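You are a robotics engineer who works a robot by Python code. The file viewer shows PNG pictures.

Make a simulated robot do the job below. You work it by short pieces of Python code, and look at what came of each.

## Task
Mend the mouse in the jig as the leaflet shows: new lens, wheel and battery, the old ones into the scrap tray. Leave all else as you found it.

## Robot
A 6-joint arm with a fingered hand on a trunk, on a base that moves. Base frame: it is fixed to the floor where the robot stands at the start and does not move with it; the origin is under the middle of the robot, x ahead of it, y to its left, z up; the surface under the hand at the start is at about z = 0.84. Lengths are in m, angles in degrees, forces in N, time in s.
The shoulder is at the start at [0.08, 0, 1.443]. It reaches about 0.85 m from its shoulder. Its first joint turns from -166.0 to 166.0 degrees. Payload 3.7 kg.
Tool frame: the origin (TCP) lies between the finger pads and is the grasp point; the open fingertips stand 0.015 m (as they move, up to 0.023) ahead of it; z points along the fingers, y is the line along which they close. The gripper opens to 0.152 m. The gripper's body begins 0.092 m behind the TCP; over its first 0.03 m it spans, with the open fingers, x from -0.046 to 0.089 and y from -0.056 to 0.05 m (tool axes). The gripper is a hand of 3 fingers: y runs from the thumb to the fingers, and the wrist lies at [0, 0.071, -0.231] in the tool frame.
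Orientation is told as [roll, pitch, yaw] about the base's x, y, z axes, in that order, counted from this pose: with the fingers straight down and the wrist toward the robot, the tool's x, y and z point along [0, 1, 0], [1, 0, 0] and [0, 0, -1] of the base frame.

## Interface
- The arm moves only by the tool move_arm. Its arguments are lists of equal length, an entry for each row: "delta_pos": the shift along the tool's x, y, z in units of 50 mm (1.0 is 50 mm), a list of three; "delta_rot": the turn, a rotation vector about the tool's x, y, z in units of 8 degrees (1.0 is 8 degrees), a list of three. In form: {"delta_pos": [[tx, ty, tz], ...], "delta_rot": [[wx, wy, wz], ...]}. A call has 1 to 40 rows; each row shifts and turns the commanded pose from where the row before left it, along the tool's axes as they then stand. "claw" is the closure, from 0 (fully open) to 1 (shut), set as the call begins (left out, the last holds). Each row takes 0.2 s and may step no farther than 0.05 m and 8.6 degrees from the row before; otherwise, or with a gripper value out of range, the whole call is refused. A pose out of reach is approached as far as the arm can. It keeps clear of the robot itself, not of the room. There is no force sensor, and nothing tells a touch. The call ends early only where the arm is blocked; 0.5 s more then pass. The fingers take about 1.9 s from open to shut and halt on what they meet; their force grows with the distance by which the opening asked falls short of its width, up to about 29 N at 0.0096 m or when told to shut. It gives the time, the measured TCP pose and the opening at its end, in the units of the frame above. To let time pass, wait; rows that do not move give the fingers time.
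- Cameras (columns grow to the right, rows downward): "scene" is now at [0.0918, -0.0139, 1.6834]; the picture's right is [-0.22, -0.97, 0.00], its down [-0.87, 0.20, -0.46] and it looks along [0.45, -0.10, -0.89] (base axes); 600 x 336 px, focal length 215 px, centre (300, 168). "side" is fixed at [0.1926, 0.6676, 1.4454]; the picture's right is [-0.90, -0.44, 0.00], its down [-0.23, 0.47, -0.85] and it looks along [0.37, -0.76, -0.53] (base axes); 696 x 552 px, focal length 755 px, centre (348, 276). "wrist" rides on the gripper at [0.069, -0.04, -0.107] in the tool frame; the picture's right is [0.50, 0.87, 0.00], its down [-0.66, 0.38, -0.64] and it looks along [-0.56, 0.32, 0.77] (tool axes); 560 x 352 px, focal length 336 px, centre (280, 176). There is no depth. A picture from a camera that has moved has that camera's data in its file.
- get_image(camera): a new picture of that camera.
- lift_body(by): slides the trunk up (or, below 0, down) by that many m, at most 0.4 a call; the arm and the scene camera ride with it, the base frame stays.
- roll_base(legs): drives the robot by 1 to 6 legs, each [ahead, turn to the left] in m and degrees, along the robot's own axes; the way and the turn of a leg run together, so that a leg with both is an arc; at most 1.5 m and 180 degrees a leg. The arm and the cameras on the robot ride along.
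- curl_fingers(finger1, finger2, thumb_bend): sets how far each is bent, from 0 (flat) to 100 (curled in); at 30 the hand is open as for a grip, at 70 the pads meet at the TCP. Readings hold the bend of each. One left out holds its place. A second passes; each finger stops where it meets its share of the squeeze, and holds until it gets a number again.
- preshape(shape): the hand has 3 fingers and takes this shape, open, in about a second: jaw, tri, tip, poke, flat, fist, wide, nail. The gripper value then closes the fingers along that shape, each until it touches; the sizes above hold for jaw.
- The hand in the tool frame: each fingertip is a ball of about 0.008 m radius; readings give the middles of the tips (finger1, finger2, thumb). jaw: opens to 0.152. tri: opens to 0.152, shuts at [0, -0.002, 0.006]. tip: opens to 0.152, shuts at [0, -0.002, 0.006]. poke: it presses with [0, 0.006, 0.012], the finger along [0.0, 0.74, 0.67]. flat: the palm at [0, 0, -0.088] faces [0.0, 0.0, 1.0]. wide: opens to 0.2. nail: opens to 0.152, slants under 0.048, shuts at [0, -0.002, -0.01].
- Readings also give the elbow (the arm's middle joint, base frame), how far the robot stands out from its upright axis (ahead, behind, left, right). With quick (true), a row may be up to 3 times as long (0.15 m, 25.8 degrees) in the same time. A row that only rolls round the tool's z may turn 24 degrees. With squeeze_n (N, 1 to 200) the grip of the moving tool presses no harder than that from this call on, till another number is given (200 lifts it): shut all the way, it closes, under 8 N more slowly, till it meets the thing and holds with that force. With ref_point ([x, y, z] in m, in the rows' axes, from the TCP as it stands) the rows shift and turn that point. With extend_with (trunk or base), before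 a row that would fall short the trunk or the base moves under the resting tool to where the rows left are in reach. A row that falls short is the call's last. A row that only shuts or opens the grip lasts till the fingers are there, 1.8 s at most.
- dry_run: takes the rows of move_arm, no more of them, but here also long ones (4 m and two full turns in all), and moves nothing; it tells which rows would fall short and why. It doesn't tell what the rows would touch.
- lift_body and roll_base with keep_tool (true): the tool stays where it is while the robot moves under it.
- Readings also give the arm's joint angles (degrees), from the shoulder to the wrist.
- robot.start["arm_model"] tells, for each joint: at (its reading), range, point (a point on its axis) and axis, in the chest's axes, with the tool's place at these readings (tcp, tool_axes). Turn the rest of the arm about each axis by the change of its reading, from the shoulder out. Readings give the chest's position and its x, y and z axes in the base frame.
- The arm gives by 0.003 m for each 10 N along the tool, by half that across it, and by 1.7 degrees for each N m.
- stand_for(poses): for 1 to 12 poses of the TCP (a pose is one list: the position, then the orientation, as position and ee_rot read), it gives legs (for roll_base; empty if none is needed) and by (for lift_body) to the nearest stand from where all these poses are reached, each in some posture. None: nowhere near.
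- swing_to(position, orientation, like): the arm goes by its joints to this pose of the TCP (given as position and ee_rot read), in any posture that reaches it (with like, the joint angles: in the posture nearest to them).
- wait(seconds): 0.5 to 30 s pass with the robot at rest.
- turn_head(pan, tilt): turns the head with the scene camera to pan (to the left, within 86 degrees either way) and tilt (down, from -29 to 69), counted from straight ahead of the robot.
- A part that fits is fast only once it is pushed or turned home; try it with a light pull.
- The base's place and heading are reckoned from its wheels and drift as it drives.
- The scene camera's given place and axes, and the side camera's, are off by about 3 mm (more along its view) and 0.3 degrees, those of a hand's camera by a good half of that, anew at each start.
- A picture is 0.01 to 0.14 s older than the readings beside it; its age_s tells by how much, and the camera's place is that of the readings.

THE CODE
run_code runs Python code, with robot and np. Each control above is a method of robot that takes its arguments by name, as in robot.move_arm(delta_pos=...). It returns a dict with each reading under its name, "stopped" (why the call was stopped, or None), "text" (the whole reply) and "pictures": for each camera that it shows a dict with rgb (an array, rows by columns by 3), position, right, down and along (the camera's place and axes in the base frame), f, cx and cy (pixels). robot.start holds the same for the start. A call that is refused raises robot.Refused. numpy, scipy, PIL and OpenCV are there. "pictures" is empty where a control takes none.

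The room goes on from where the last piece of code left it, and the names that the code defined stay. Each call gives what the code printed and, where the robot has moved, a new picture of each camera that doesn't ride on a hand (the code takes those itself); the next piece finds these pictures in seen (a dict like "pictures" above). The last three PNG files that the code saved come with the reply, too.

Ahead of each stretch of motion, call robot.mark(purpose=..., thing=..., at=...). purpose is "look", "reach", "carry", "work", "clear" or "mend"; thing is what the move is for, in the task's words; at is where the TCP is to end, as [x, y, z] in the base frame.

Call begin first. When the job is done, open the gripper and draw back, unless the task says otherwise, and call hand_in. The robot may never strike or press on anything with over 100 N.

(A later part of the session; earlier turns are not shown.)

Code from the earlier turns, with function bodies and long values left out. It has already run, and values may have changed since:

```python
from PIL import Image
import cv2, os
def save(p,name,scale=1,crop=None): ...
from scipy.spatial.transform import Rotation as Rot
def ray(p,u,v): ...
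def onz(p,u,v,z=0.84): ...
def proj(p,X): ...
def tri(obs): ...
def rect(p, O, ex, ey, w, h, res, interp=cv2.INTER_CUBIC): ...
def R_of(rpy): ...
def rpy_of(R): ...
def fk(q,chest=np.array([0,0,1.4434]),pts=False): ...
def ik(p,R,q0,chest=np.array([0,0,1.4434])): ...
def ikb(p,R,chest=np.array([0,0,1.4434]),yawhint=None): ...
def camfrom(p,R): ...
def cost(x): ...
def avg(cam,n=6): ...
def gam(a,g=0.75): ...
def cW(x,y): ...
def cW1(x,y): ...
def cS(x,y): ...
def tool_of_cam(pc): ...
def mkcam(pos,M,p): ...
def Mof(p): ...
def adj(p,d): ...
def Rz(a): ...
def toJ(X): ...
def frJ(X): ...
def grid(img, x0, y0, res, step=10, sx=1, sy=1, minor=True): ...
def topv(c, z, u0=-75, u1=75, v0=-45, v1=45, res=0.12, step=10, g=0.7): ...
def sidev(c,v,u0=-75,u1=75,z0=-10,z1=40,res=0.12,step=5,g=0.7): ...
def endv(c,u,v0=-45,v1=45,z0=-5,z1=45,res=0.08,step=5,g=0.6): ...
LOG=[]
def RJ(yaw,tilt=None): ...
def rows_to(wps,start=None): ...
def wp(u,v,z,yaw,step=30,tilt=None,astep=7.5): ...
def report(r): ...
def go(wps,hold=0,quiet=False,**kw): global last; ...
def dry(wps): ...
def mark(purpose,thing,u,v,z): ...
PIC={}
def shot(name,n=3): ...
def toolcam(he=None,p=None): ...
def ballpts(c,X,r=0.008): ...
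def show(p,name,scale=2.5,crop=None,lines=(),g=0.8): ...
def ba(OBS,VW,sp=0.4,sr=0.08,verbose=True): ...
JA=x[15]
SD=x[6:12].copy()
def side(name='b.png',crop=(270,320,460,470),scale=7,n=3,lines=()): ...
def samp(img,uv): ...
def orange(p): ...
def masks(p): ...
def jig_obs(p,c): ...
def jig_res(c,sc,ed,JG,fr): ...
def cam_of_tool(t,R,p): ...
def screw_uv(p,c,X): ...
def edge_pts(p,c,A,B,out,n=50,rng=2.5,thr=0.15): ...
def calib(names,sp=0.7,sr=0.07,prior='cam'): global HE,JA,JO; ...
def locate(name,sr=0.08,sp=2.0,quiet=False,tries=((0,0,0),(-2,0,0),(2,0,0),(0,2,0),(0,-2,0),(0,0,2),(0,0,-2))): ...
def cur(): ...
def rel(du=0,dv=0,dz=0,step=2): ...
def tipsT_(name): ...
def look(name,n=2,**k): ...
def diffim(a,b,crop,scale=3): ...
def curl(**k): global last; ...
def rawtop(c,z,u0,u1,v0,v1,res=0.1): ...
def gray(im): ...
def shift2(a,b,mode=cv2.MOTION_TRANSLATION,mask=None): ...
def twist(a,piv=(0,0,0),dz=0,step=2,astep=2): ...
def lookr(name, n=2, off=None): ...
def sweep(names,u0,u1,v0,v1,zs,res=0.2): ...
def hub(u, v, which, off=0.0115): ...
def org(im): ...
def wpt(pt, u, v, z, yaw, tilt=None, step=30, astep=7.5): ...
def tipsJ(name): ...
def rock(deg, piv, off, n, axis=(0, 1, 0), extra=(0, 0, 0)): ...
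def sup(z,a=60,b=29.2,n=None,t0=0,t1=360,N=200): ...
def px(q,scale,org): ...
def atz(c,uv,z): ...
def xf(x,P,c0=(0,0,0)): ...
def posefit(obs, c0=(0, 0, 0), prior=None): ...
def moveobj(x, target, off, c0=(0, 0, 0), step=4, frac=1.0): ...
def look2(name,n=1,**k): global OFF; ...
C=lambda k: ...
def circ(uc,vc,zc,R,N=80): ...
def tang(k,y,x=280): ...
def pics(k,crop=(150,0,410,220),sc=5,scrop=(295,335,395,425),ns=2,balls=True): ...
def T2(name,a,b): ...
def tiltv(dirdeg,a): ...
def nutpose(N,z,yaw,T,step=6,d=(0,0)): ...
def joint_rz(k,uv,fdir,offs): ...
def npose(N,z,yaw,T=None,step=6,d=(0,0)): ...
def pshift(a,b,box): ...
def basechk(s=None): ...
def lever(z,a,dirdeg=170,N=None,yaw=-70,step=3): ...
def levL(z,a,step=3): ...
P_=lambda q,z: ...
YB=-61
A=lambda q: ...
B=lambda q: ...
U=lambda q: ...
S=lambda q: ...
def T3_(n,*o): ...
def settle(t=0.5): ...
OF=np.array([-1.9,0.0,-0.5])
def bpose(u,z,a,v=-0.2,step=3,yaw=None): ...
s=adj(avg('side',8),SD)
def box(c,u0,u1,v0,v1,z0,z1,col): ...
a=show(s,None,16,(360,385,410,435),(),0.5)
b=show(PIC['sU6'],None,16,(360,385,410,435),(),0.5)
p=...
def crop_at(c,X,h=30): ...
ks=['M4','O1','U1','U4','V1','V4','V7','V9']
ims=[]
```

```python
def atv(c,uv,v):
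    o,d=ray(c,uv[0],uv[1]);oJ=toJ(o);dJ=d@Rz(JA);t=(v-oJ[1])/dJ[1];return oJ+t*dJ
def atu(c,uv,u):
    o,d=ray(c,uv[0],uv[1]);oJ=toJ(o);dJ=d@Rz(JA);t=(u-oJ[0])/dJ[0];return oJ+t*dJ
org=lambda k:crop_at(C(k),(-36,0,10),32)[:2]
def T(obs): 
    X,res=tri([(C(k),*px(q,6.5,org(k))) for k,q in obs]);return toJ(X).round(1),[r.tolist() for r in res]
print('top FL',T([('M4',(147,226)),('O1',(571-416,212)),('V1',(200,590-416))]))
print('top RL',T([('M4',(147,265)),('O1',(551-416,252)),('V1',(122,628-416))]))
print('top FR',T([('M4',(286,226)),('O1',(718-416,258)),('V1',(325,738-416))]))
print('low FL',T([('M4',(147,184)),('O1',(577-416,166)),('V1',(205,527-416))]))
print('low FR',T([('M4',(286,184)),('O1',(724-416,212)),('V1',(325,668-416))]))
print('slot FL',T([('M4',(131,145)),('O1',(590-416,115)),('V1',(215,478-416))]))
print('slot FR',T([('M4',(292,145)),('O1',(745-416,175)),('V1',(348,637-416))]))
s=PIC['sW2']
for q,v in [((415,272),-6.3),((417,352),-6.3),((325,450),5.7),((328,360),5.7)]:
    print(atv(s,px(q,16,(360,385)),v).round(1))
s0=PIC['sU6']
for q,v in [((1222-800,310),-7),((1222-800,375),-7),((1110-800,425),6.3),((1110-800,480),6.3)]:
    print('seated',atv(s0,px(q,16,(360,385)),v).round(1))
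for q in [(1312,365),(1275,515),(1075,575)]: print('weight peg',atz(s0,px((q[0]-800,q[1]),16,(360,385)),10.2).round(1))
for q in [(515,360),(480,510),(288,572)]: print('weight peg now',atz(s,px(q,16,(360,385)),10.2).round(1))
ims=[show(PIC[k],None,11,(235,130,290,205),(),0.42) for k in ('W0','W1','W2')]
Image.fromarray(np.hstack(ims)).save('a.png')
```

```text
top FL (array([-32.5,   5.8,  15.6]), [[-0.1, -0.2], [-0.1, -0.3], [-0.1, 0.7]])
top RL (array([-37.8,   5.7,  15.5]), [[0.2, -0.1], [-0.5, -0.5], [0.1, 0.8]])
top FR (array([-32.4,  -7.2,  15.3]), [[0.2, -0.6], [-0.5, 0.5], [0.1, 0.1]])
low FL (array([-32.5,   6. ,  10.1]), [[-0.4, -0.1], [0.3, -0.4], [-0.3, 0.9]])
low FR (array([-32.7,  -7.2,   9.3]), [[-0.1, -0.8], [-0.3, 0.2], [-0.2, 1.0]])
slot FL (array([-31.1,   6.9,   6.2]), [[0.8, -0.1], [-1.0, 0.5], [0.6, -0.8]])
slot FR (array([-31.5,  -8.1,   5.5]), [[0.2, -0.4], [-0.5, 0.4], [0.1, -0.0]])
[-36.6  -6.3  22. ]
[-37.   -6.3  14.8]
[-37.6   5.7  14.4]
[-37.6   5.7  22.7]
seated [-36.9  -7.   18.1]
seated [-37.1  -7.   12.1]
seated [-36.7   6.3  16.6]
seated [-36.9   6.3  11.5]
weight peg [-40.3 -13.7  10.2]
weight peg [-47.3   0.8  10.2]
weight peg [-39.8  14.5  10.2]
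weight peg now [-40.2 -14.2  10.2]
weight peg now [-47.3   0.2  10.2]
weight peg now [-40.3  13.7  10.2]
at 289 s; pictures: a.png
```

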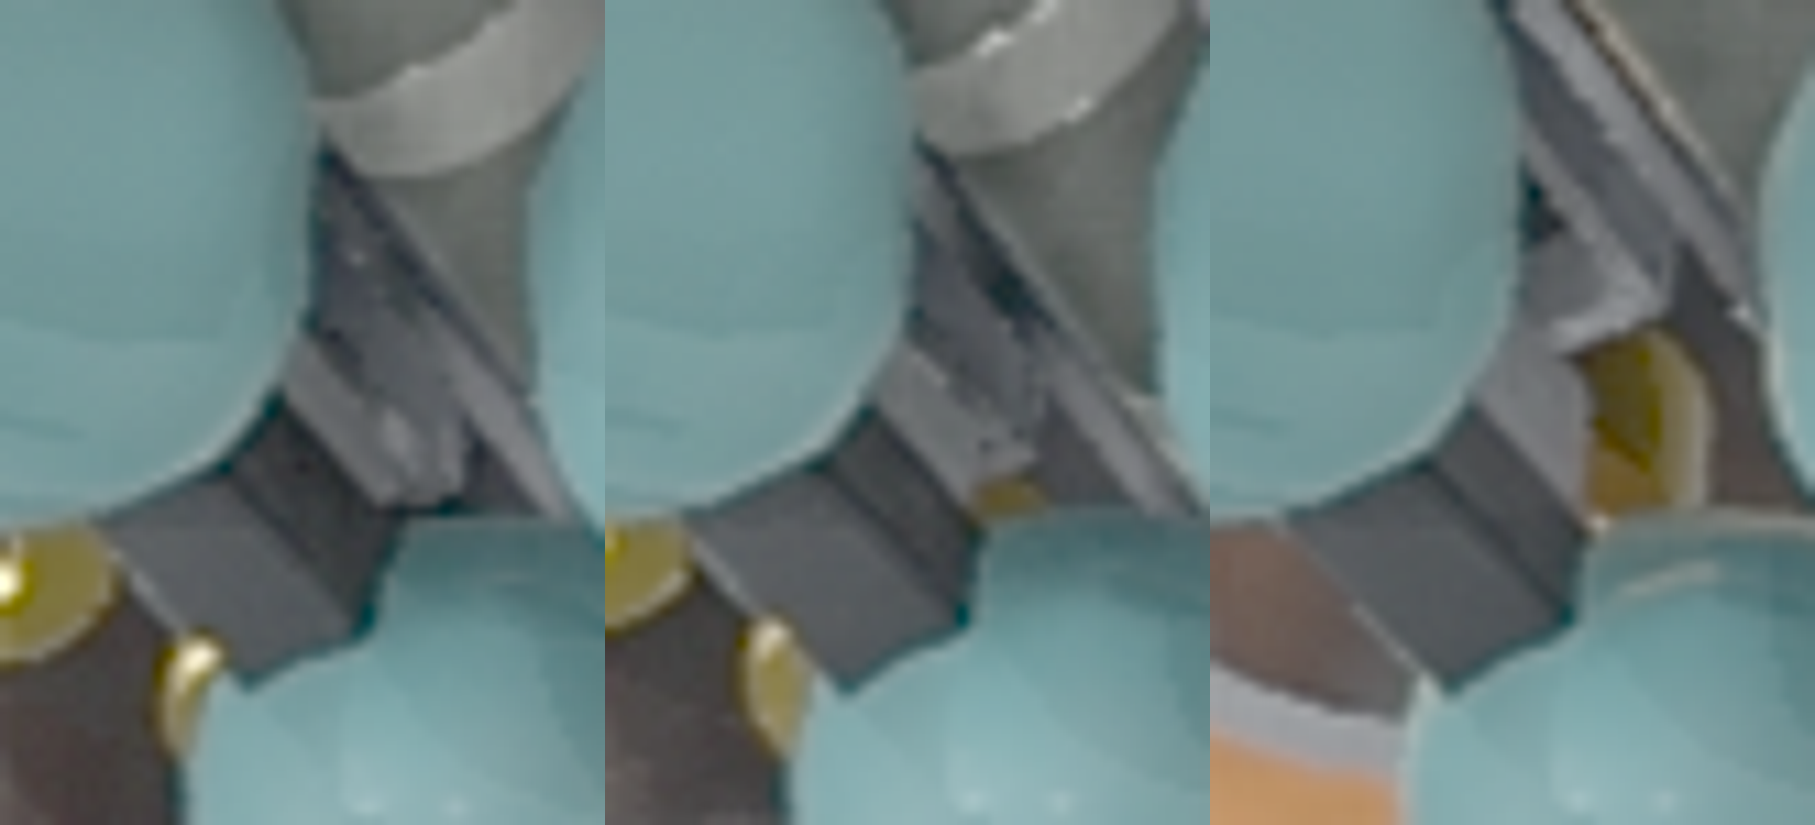

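```python
from scipy.optimize import least_squares
def dpts(x,P): return frJ(np.array(x[:3])+Rot.from_rotvec(np.radians(x[3:6])).apply(np.array(P,float)))
def linedist(c,x,A,B,q):
    a,b=proj(c,dpts(x,[A,B]));n=np.array([b[1]-a[1],a[0]-b[0]]);n/=np.linalg.norm(n);return (np.array(q)-a)@n
def fitd(k,lines,pts,spts,x0):
    c=C(k)
    def f(x):
        r=[linedist(c,x,A,B,px(q,11,(235,130)))/0.25 for A,B,qs in lines for q in qs]
        for A,q in pts: r+=list((proj(c,dpts(x,[A]))[0]-px(q,11,(235,130)))/0.5)
        for A,q in spts: r+=list((proj(PIC['s'+k],dpts(x,[A]))[0]-px(q,16,(360,385)))/0.7)
        r+=list((x-x0)/[3,1,1,3,15,3]);return r
    s=least_squares(f,x0);return s.x,np.round(s.fun,1)
RT=((-2.65,6.5,13.8),(-2.65,-6.5,13.8));FT=((2.65,6.5,13.8),(2.65,-6.5,13.8));FL=((2.65,6.5,8),(2.65,-6.5,8));PR=((2.25,-6,8),(2.25,-6,0))
x2,r=fitd('W2',[(*RT,[(75,522),(205,672)]),(*FT,[(220,465),(355,615)]),(*FL,[(268,402),(378,527)]),(*PR,[(377,400),(377,490)])],[((2.25,-6,0),(376,375))],
    [((-2.25,-6,0),(417,352)),((-2.25,6,0),(325,450)),((-2.25,-6,8),(415,272))],np.array([-35,-0.7,13,0,0,0.]))
print('W2',x2.round(1),r)
x1,r=fitd('W1',[(*RT,[(80,525),(232,688)]),(*FT,[(220,465),(355,615)]),(*FL,[(268,402),(378,527)])],[],[],np.array([-35,-0.7,4,0,0,0.]))
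print('W1',x1.round(1),r)
x0,r=fitd('W0',[(*RT,[(100,530),(238,680)]),(*FT,[(228,470),(355,615)]),(*FL,[(282,398),(378,505)])],[],[],np.array([-35,-0.7,1.7,0,0,0.]))
print('W0',x0.round(1),r)
def dlines(c,x):
    L=[]
    for (a,b,z0,z1) in ((2.65,6.5,8,13.8),(2.25,6,0,8)):
        for z in (z0,z1): L.append((proj(c,dpts(x,[(a,b,z),(a,-b,z),(-a,-b,z),(-a,b,z),(a,b,z)])),(255,255,0)))
        for i in (1,-1):
            for j in (1,-1): L.append((proj(c,dpts(x,[(i*a,j*b,z0),(i*a,j*b,z1)])),(255,255,0)))
    return L
c=C('W2')
a=show(PIC['W2'],None,11,(235,130,290,205),dlines(c,x2)+box(c,-39,-31.3,-8.1,6.9,6,6.01,(0,255,0)),0.42)
b=show(PIC['sW2'],None,16.5,(360,385,410,435),dlines(PIC['sW2'],x2)+box(PIC['sW2'],-39,-31.3,-8.1,6.9,6,6.01,(0,255,0)),0.5)
Image.fromarray(np.hstack([a,b])).save('a.png')
Image.fromarray(np.vstack([topv(C(k),4.2,-15,45,-20,35,0.12,5,0.55) for k in ('W0',)]+[topv(C('W2'),4.2,-15,45,-20,35,0.12,5,0.55)])).save('b.png')
```

```text
W2 [-34.7   0.4  14.    2.4   3.8   0.4] [-0.4 -3.6  1.3  1.3 -0.1  0.1 -0.2 -0.7  0.1  2.7 -0.7  1.2 -1.2  0.1
 -0.5  0.2  0.1  1.1  1.   0.8  0.3  0.1]
W1 [-34.2  -0.7   4.9   0.6   5.    1.5] [-0.5 -0.9  0.3  0.4  0.2  0.5  0.3 -0.   0.9  0.2  0.3  0.5]
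W0 [-34.6  -0.7   2.1   0.5   0.1   1.2] [-0.1 -0.4  0.3 -0.1 -0.4  0.8  0.1 -0.   0.4  0.2  0.   0.4]
at 289 s; pictures: a.png, b.png
```

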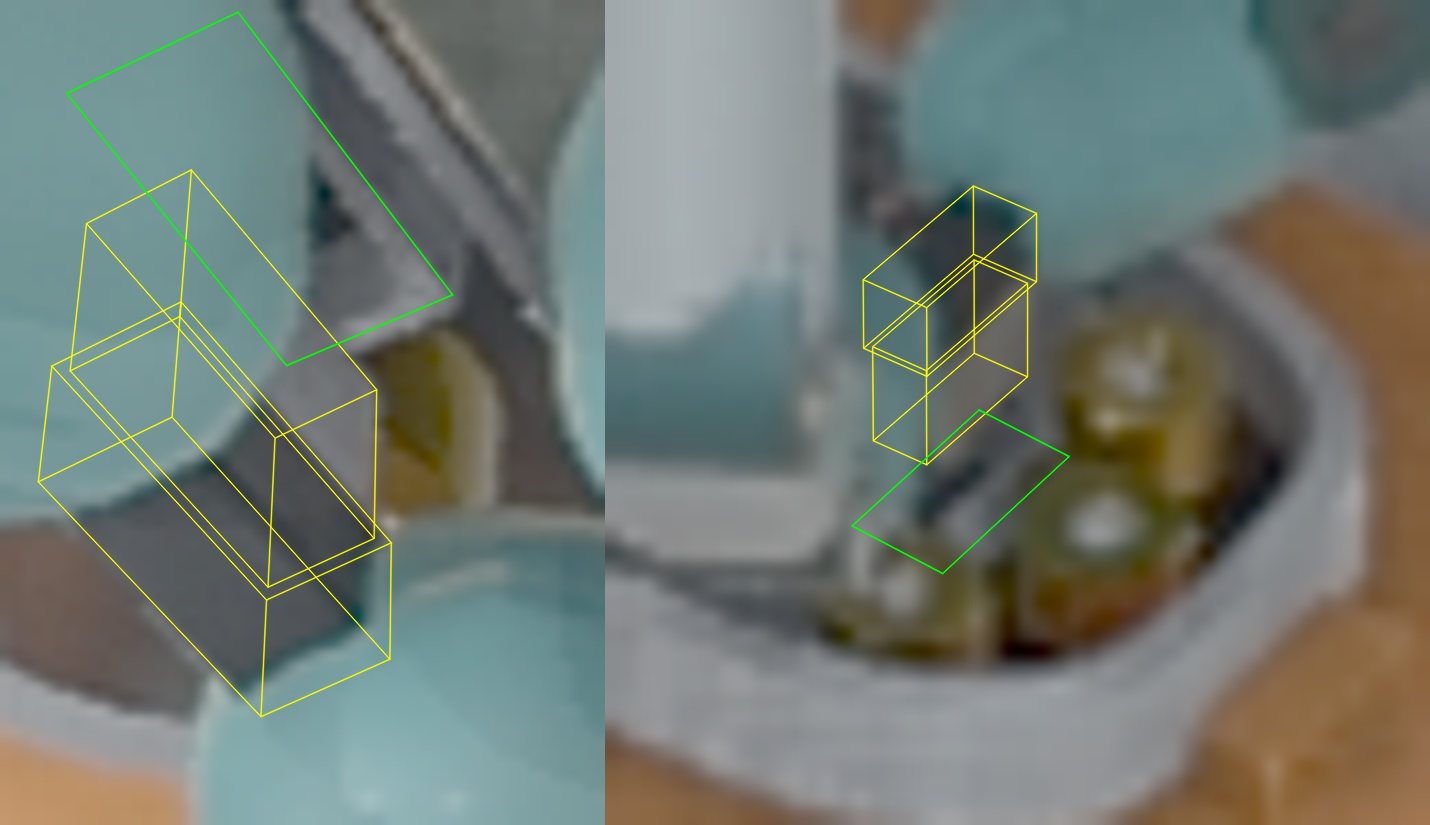

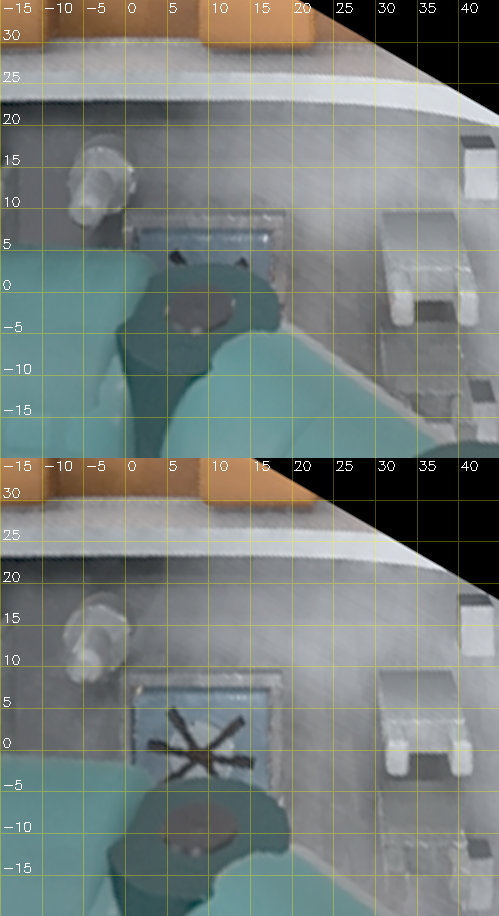

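```python
mark('mend','dongle',-24,0,6)
off=(-2.15,-0.26,-1.0)
w=rock(-2.5,(-34.7,-0.3,13.5),off,3,axis=(0,1,0),extra=(0,0,-5.5))
print([toJ(x[0]).round(1) for x in w],np.degrees(np.arcsin((Rz(JA).T@w[-1][1][:,2])[0])))
r=go(w,hold=1)
p=look2('X0',5)
PIC['sX0']=s=adj(avg('side',6),SD)
c=C('X0')
a=show(p,None,11,(235,130,290,205),box(c,-39,-31.3,-8.1,6.9,6,6.01,(0,255,0)),0.42)
b=show(s,None,16.5,(360,385,410,435),(),0.5)
Image.fromarray(np.hstack([a,b])).save('a.png')
show(p,'b.png',3.5,(120,0,440,260),(),0.55)
```

```text
[array([-22.2,   0.2,  16.2]), array([-22.2,   0.2,  14.5]), array([-22.3,   0.2,  12.8])] -1.9999999999999858
t 289.5 stop None | cmdJ [-22.3   0.2  12.8] measJ [-22.5   0.   12.9] rot err [-0.1  0.   0.1] 
  grip 0.0139 nail bend [74.0, 72.0, 58.0] tip r [11.6 15.1 15.9] tip z [-11.9 -10.2  -9.9] 
  q [0.6, 18.3, 0.0, 83.7, 41.7, -112.2, 85.5] chest [0.0004, -0.0001, 1.385]
X0 cmd [-22.3   0.2  12.8] true [-24.19  -0.11  12.44] true-cmd [-1.91 -0.31 -0.41] rot [0.01 0.01 0.03] n 1 65 rms 0.36
[[-12.2, -0.2, 23.9], [-31.3, -13.3, 22.9], [-31.9, 13.6, 22.6]]
[[-12.2, -0.2, 23.9], [-31.3, -13.3, 22.9], [-31.9, 13.6, 22.6]]
at 290 s; pictures: scene, side, a.png, b.png
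```

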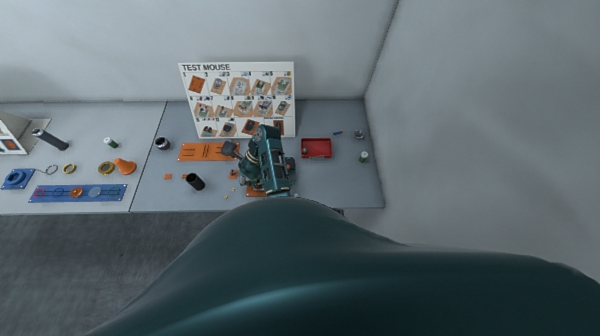

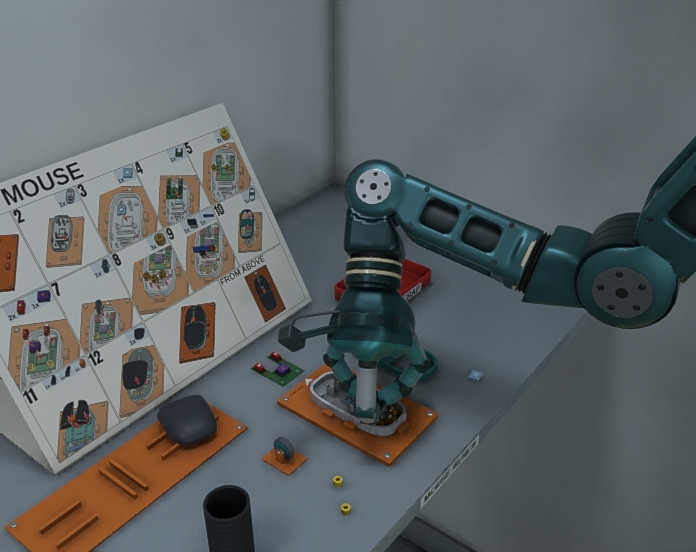

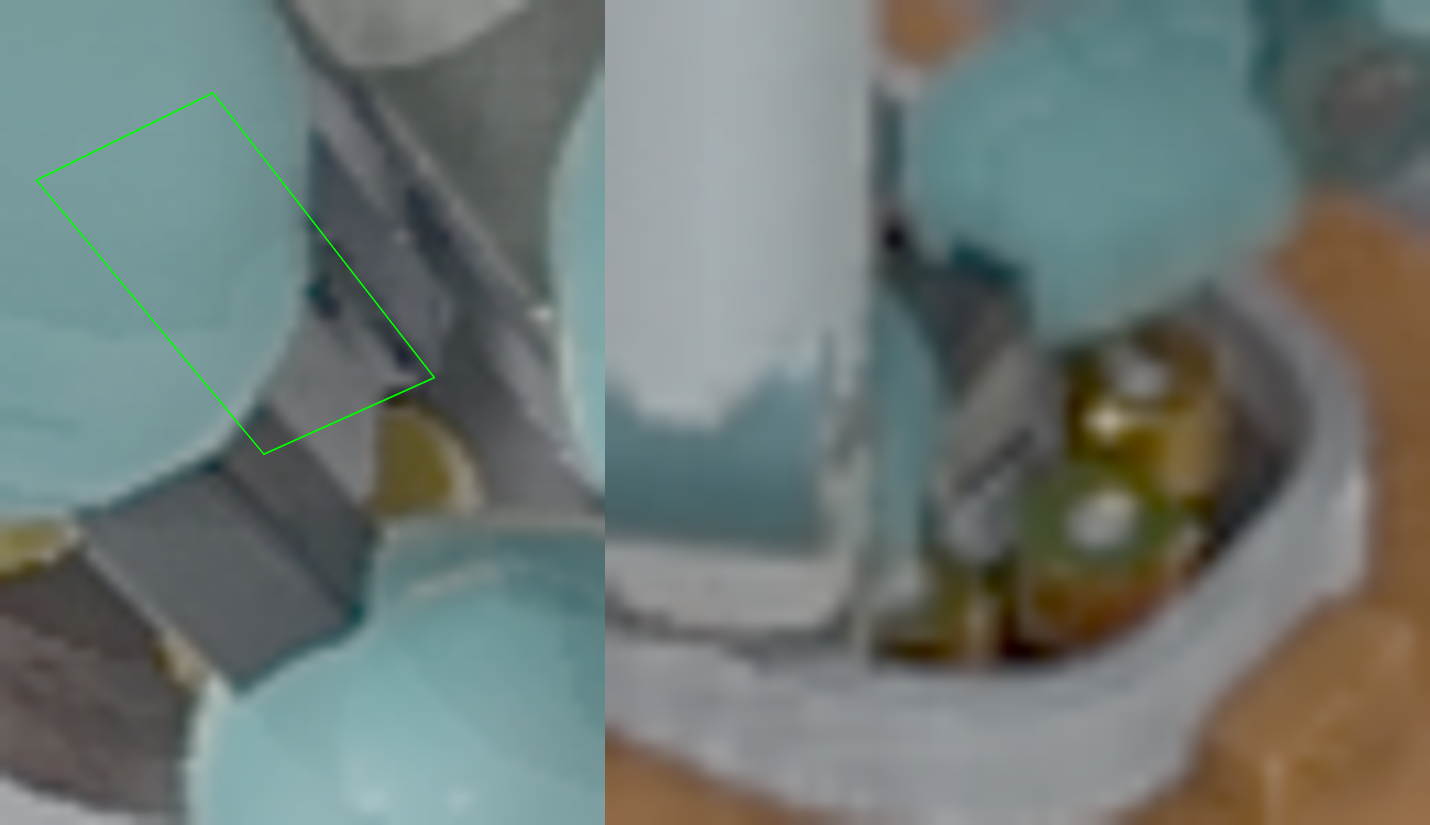

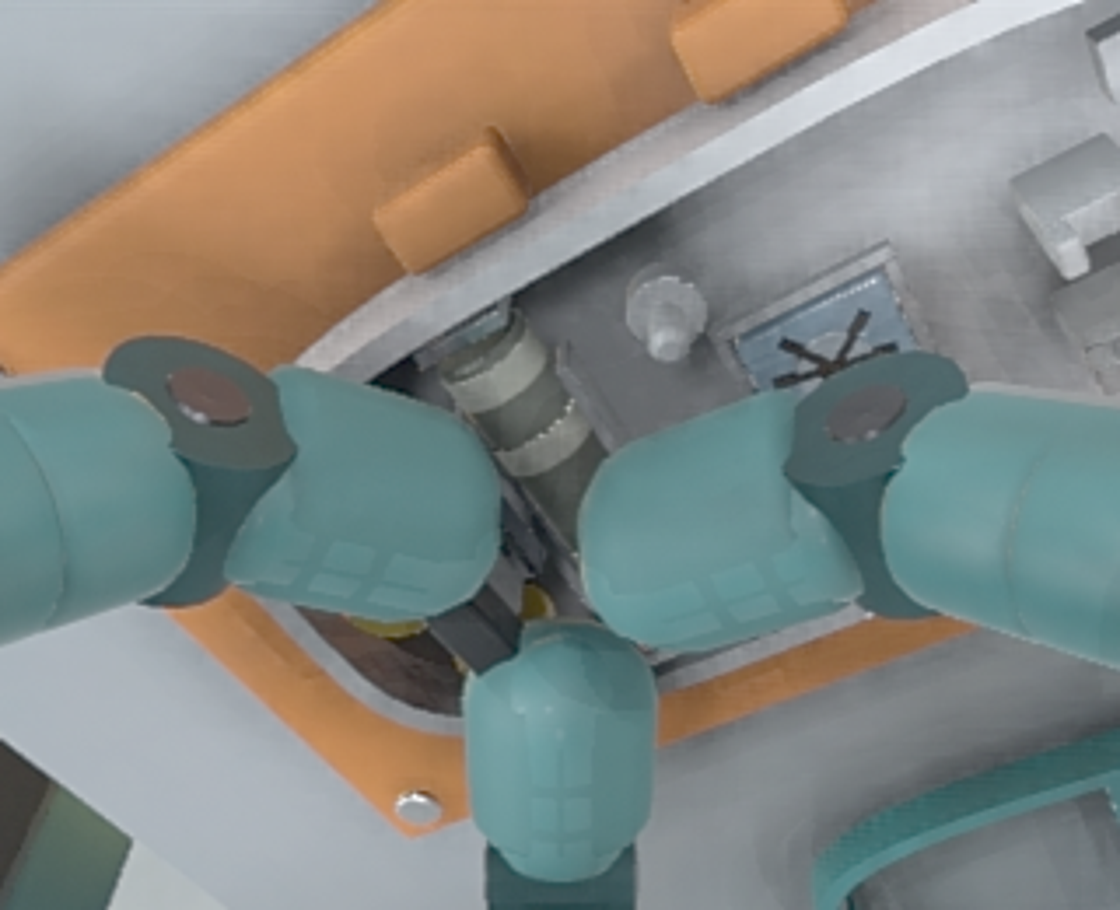

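```python
c=C('X0')
for z in (8,8.6,9.3): print('plug FR',atz(c,px((375,378),11,(235,130)),z).round(1))
print('slot outer FR',atz(c,px((425,372),11,(235,130)),6).round(1))
c=C('W2')
print('W2 slot outer FR',atz(c,px((455,295),11,(235,130)),6).round(1),'inner',atz(c,px((408,282),11,(235,130)),6).round(1))
for z in (12.5,13.1,14):print('W2 plug FR',atz(c,px((376,375),11,(235,130)),z).round(1))
# right plug corner from both cameras is not available; show the slot's inner outline
c=C('X0')
def adjg(im): 
    im=im.astype(float);lo,hi=np.percentile(im,[1,60]);return np.clip((im-lo)/(hi-lo)*255,0,255).astype(np.uint8)
a=adjg(show(PIC['X0'],None,20,(255,140,290,185),(),1.0))
b=adjg(show(PIC['W2'],None,20,(255,140,290,185),(),1.0))
Image.fromarray(np.hstack([a,b])).save('a.png')
```

```text
plug FR [-32.3  -5.7   8. ]
plug FR [-32.   -5.3   8.6]
plug FR [-31.7  -4.8   9.3]
slot outer FR [-31.5  -7.7   6. ]
W2 slot outer FR [-31.2  -8.2   6. ] inner [-32.5  -6.7   6. ]
W2 plug FR [-32.6  -5.7  12.5]
W2 plug FR [-32.3  -5.3  13.1]
W2 plug FR [-31.8  -4.7  14. ]
at 290 s; pictures: a.png
```

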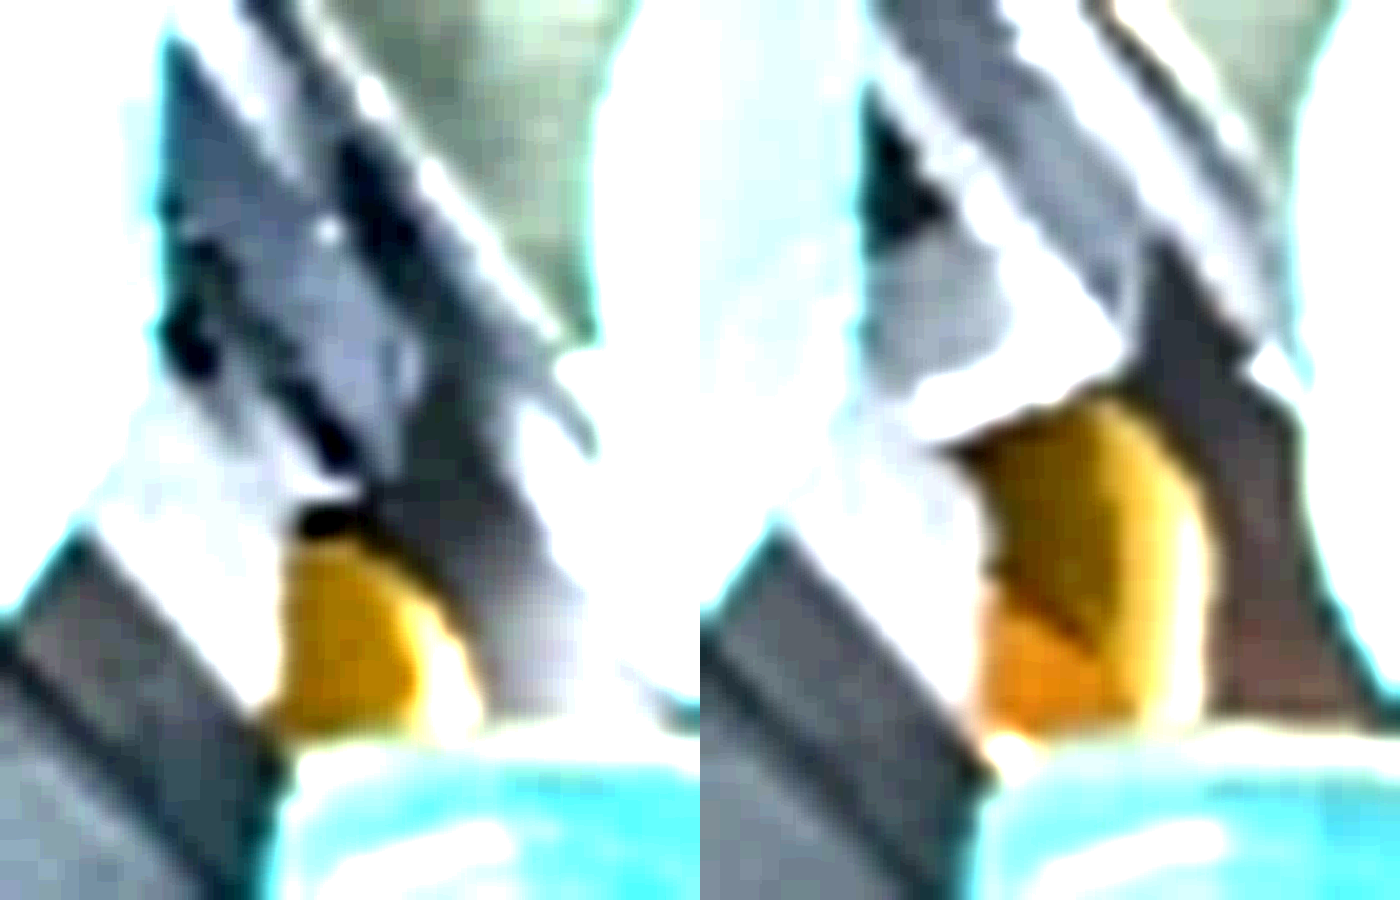

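```python
r=go([rel(-0.3,-0.3,-1.5,step=1.5),rel(-0.3,-0.3,-4.8,step=1.1)],hold=1)
p=look2('X1',5)
PIC['sX1']=s=adj(avg('side',6),SD)
c=C('X1')
a=show(p,None,11,(235,130,290,205),(),0.42)
a0=show(PIC['X0'],None,11,(235,130,290,205),(),0.42)
b=show(s,None,16.5,(360,385,410,435),(),0.5)
Image.fromarray(np.hstack([a0,a,b])).save('a.png')
```

```text
t 290.8 stop None | cmdJ [-22.6  -0.1   8. ] measJ [-23.1  -1.    7. ] rot err [-0.1  0.   0.1] 
  grip 0.0139 nail bend [74.0, 72.0, 58.0] tip r [11.6 15.1 15.9] tip z [-11.9 -10.2  -9.9] 
  q [0.6, 18.3, 0.0, 82.7, 41.4, -111.4, 84.7] chest [0.0003, -0.0001, 1.385]
X1 cmd [-22.6  -0.1   8. ] true [-24.12   0.05   7.53] true-cmd [-1.54  0.15 -0.51] rot [0.02 0.02 0.07] n 1 68 rms 0.27
[[-12.1, -0.0, 19.0], [-31.2, -13.1, 18.0], [-31.8, 13.7, 17.7]]
[[-12.1, -0.0, 19.0], [-31.2, -13.1, 18.0], [-31.8, 13.7, 17.7]]
at 291 s; pictures: scene, side
```

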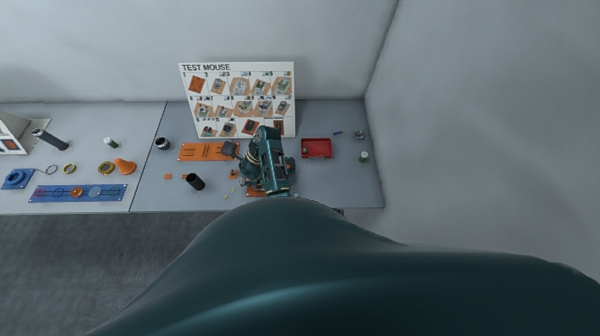

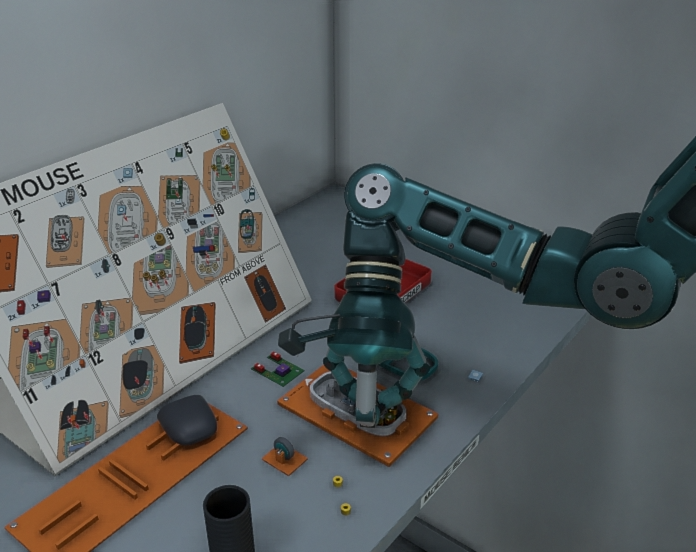

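```python
Image.fromarray(np.hstack([a0,a])).save('a.png');Image.fromarray(b).save('b.png')
```

```text
at 291 s; pictures: a.png, b.png
```

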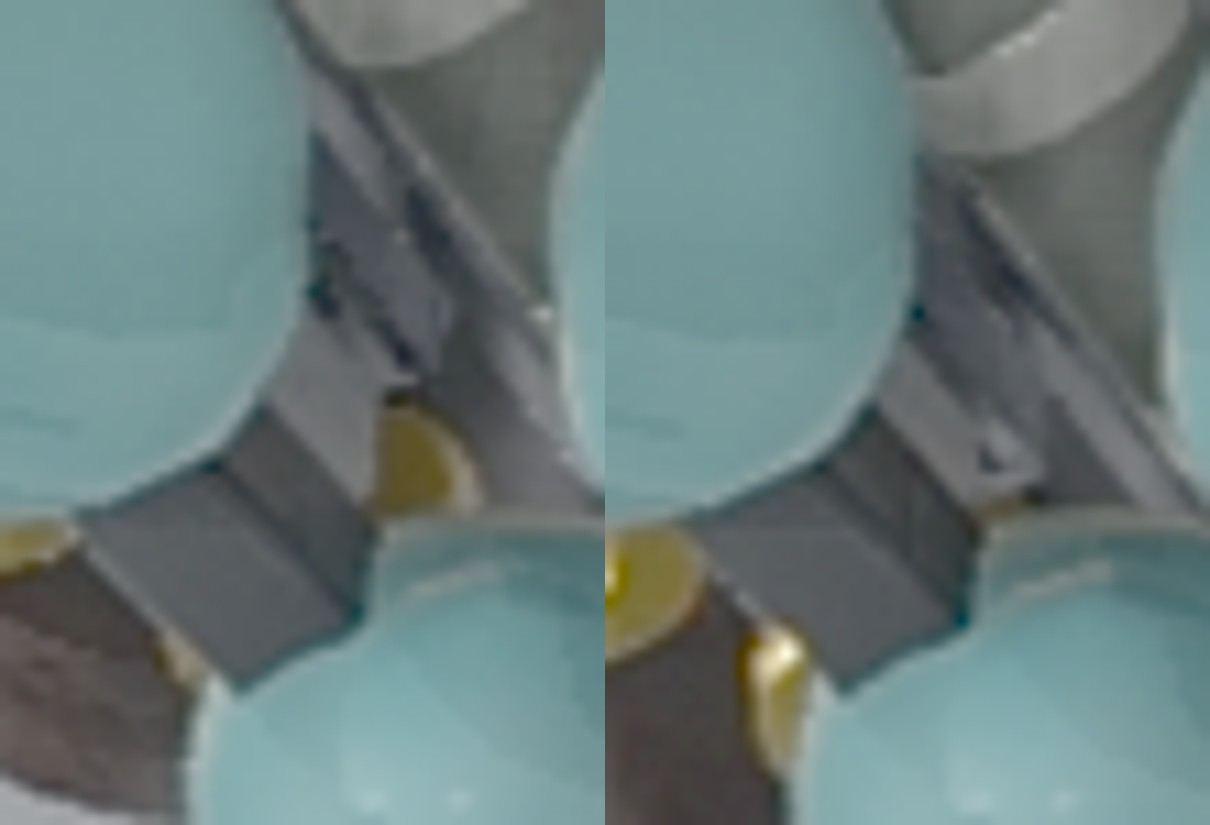

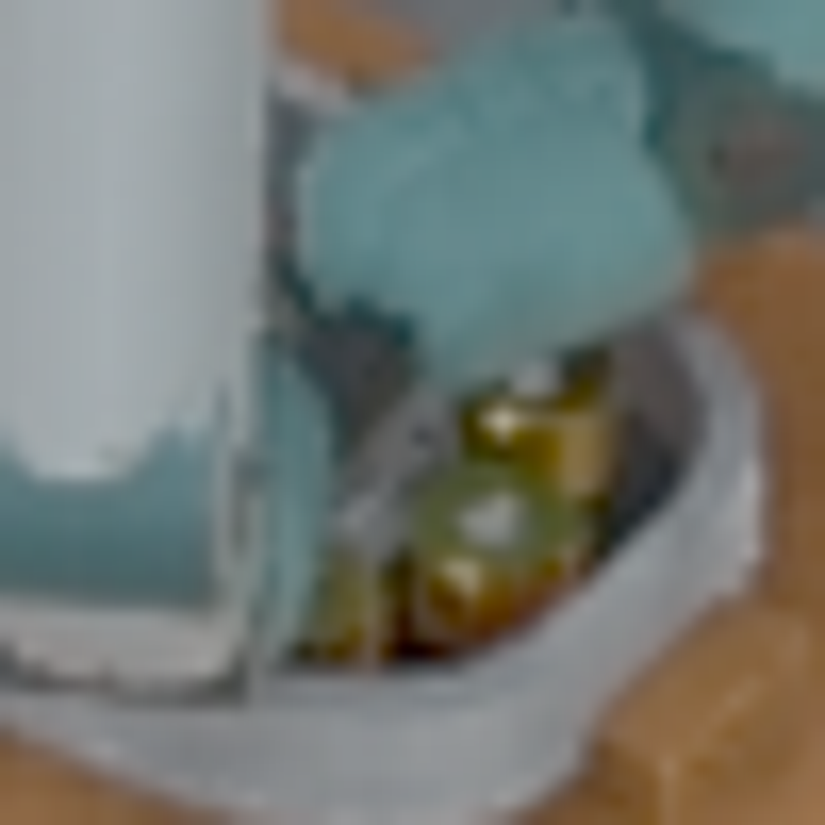

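```python
r=go([rel(0.1,0,-3.0,step=1.0)],hold=1)
p=look2('X2',3)
a=show(p,None,11,(235,130,290,205),(),0.42)
Image.fromarray(a).save('a.png')
for k in ['O1','O2','O3','H2','K4','Q1','Q2','Q3']:
    r=PIC[k]['read'];f=np.array(r['fingertips'])*1e3;print(k,r['shape'],r['bend'],r['grip_width'],np.hypot(f[:,0],f[:,1]).round(1),f[:,2].round(1))
B=[(l[2]['shape'],l[2]['bend'],np.array(l[2]['fingertips'])*1e3) for l in LOG if l[2].get('shape') not in ('nail',)]
from collections import defaultdict
D=defaultdict(list)
for s_,b,f in B:
    for i in range(3):
        if b[i]>=58: D[(s_,'T' if i==2 else 'F',b[i])].append((np.hypot(*f[i,:2]),f[i,2]))
for k in sorted(D,key=str): print(k,len(D[k]),np.mean(D[k],0).round(1))
```

```text
t 292.3 stop None | cmdJ [-22.5  -0.1   5. ] measJ [-22.6   0.4   5.9] rot err [-0.1  0.   0.1] 
  grip 0.0137 nail bend [74.0, 72.0, 58.0] tip r [11.6 15.1 15.9] tip z [-11.9 -10.2  -9.9] 
  q [0.6, 18.2, 0.0, 82.5, 41.3, -111.1, 84.5] chest [-0.0012, -0.001, 1.3848]
X2 cmd [-22.5  -0.1   5. ] true [-24.69  -0.18   6.03] true-cmd [-2.21 -0.08  0.99] rot [0.03 0.   0.05] n 1 69 rms 0.29
[[-12.7, -0.3, 17.5], [-31.8, -13.4, 16.5], [-32.4, 13.5, 16.2]]
[[-12.7, -0.3, 17.5], [-31.8, -13.4, 16.5], [-32.4, 13.5, 16.2]]
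O1 tip [65.0, 65.0, 64.0] 0.0223 [19.  17.8 19. ] [6.6 6.7 5.7]
O2 tip [69.0, 69.0, 67.0] 0.0101 [ 9.8 11.6 13. ] [5.3 5.3 6.1]
O3 tip [69.0, 69.0, 67.0] 0.0096 [ 9.8 11.6 13. ] [5.3 5.3 6.1]
H2 fingers [53.0, 57.0, 54.0] 0.0534 [40.5 34.  38.5] [5.6 6.3 6.4]
K4 fingers [50.0, 75.0, 50.0] 0.0659 [45.8  3.9 47.1] [ 6.6 -2.6  6.3]
Q1 tip [67.0, 66.0, 66.0] 0.0144 [15.3 14.  15. ] [5.9 6.3 6.1]
Q2 tip [71.0, 71.0, 69.0] 0.0045 [ 8.   6.8 10.2] [5.5 5.4 6.3]
Q3 tip [71.0, 71.0, 69.0] 0.0034 [6.9 6.8 6.2] [5.1 5.4 3.6]
('fingers', 'F', 58.0) 10 [31.8  5.5]
('fingers', 'F', 59.0) 2 [28.5  5.9]
('fingers', 'F', 64.0) 2 [19.6  5.6]
('fingers', 'F', 65.0) 5 [17.6  5.9]
('fingers', 'F', 66.0) 6 [15.7  6. ]
('fingers', 'F', 67.0) 3 [14.   6.6]
('fingers', 'F', 68.0) 7 [12.3  6.9]
('fingers', 'F', 69.0) 9 [11.1  5.5]
('fingers', 'F', 70.0) 7 [8.3 6.3]
('fingers', 'F', 71.0) 6 [6.1 4.2]
('fingers', 'F', 72.0) 3 [4.7 3.8]
('fingers', 'F', 73.0) 5 [1.9 2.7]
('fingers', 'F', 74.0) 1 [0.9 2.6]
('fingers', 'F', 75.0) 5 [ 1.4 -3. ]
('fingers', 'T', 66.0) 7 [14.7  5.1]
('fingers', 'T', 67.0) 3 [12.2  5.1]
('fingers', 'T', 68.0) 2 [9.1 4.6]
('jaw', 'F', 58.0) 2 [31.4  6.4]
('jaw', 'F', 60.0) 1 [27.9  5.2]
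('jaw', 'F', 61.0) 1 [26.4  5.2]
('jaw', 'F', 63.0) 1 [23.8  3.5]
('jaw', 'F', 65.0) 1 [20.1  4. ]
('tip', 'F', 62.0) 4 [23.2  6.1]
('tip', 'F', 65.0) 4 [18.4  6.6]
('tip', 'F', 66.0) 4 [14.3  6.1]
('tip', 'F', 67.0) 6 [14.8  5.9]
('tip', 'F', 68.0) 2 [12.5  6.4]
('tip', 'F', 69.0) 10 [10.8  5.4]
('tip', 'F', 70.0) 3 [8.3 4.8]
('tip', 'F', 71.0) 7 [7.3 5.4]
('tip', 'T', 62.0) 2 [24.1  6.1]
('tip', 'T', 64.0) 2 [19.   5.7]
('tip', 'T', 66.0) 3 [15.4  5.9]
('tip', 'T', 67.0) 6 [13.4  6.2]
('tip', 'T', 68.0) 4 [11.6  5.9]
('tip', 'T', 69.0) 2 [8.2 5. ]
('tip', 'T', 70.0) 1 [6.7 5.8]
at 292 s; pictures: scene, side, a.png
```

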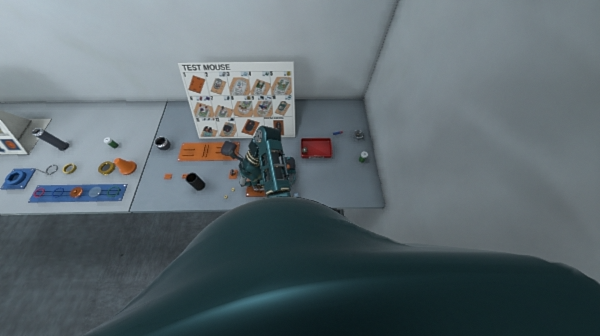

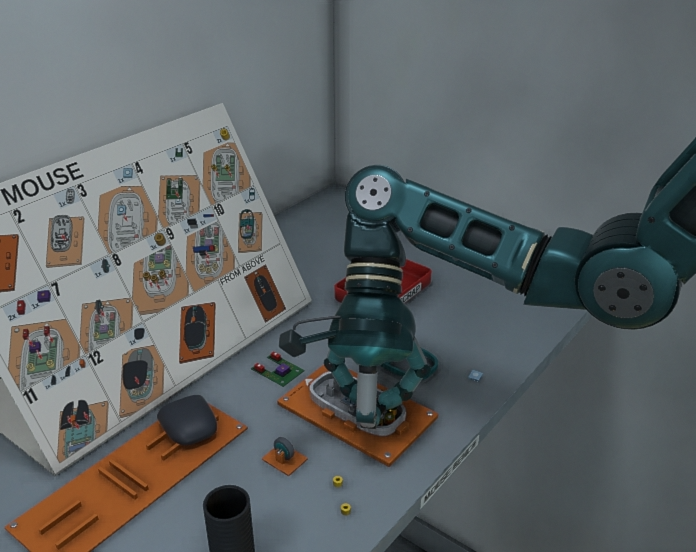

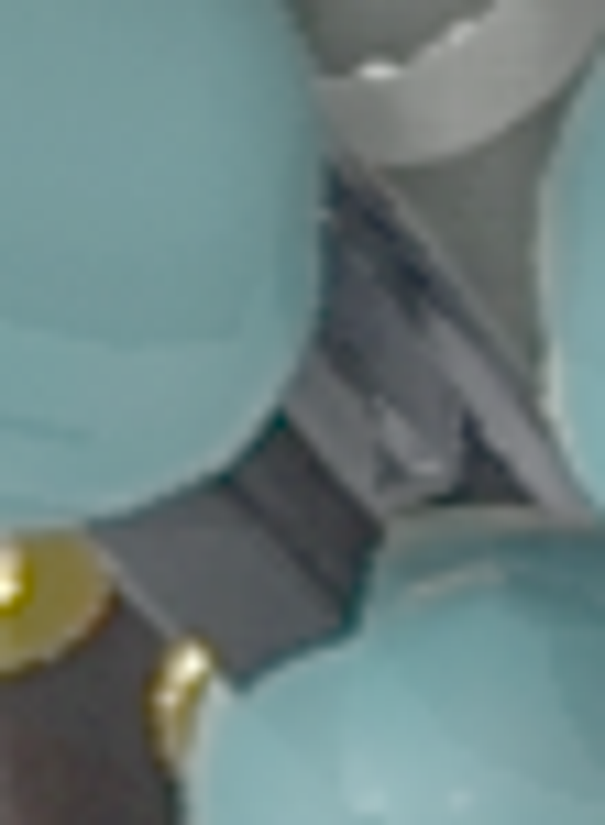

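```python
PT=(0,0,6.0)
def tpose(u,z,a,v=-0.2,step=3,yaw=None,roll=0): 
    T=tiltv(180,a)+tiltv(90,roll)
    return wpt(PT,u-OF[0],v-OF[1],z-OF[2],YB if yaw is None else yaw,T,step=step,astep=4)
mark('clear','dongle',-19,0,33)
w=[rel(0,0,1.2,step=0.6),rel(0,0,6,step=5),tpose(-20.9,27,3,step=12)]
dry(w)
r=go(w,claw=0.85)
r=curl(finger1=66,finger2=63.8,thumb_bend=63.6)
p=look2('X3',4)
pics('X3',crop=(120,0,440,260),sc=3.5,scrop=(275,315,415,445))
c=C('X3')
show(p,'c.png',10,(230,95,320,185),box(c,-37.8,-32.5,-7.2,5.8,9.7,15.5,(0,255,0)),0.45)
```

```text
5 rows: every row is in reach
fingertips at the last pose, as now bent (base frame): [[0.47, 0.061, 0.895], [0.449, 0.052, 0.894], [0.454, 0.079, 0.894]]
t 294.6 stop None | cmdJ [-18.7  -0.2  33.5] measJ [-17.7   1.9  31.1] rot err [-0.1 -0.4  0.1] 
  grip 0.0233 nail bend [70.0, 70.0, 56.0] tip r [20.1 19.9 19.6] tip z [-9.4 -9.6 -9.5] 
  q [0.6, 19.9, 0.0, 85.5, 42.9, -115.0, 88.3] chest [-0.001, 0.001, 1.3845]
t 295.9 stop None | cmdJ [-18.7  -0.2  33.5] measJ [-17.7   1.9  30.8] rot err [-0.1 -0.4  0.1] 
  grip 0.0112 fingers bend [71.0, 71.0, 62.0] tip r [16.1 16.8 15.2] tip z [-7.1 -7.1 -4.1] 
  q [0.6, 19.9, 0.0, 85.4, 42.9, -115.0, 88.3] chest [-0.0009, 0.001, 1.3845]
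X3 cmd [-18.7  -0.2  33.5] true [-19.49   1.23  31.71] true-cmd [-0.8   1.43 -1.78] rot [ 0.03 -0.2  -0.02] n 3 77 rms 0.47
[[-3.0, 1.0, 38.0], [-28.4, -12.7, 39.2], [-26.3, 14.7, 36.2]]
[[-3.0, 1.0, 38.0], [-28.4, -12.7, 39.2], [-26.3, 14.7, 36.2]]
at 296 s; pictures: scene, side, a.png, b.png, c.png
```

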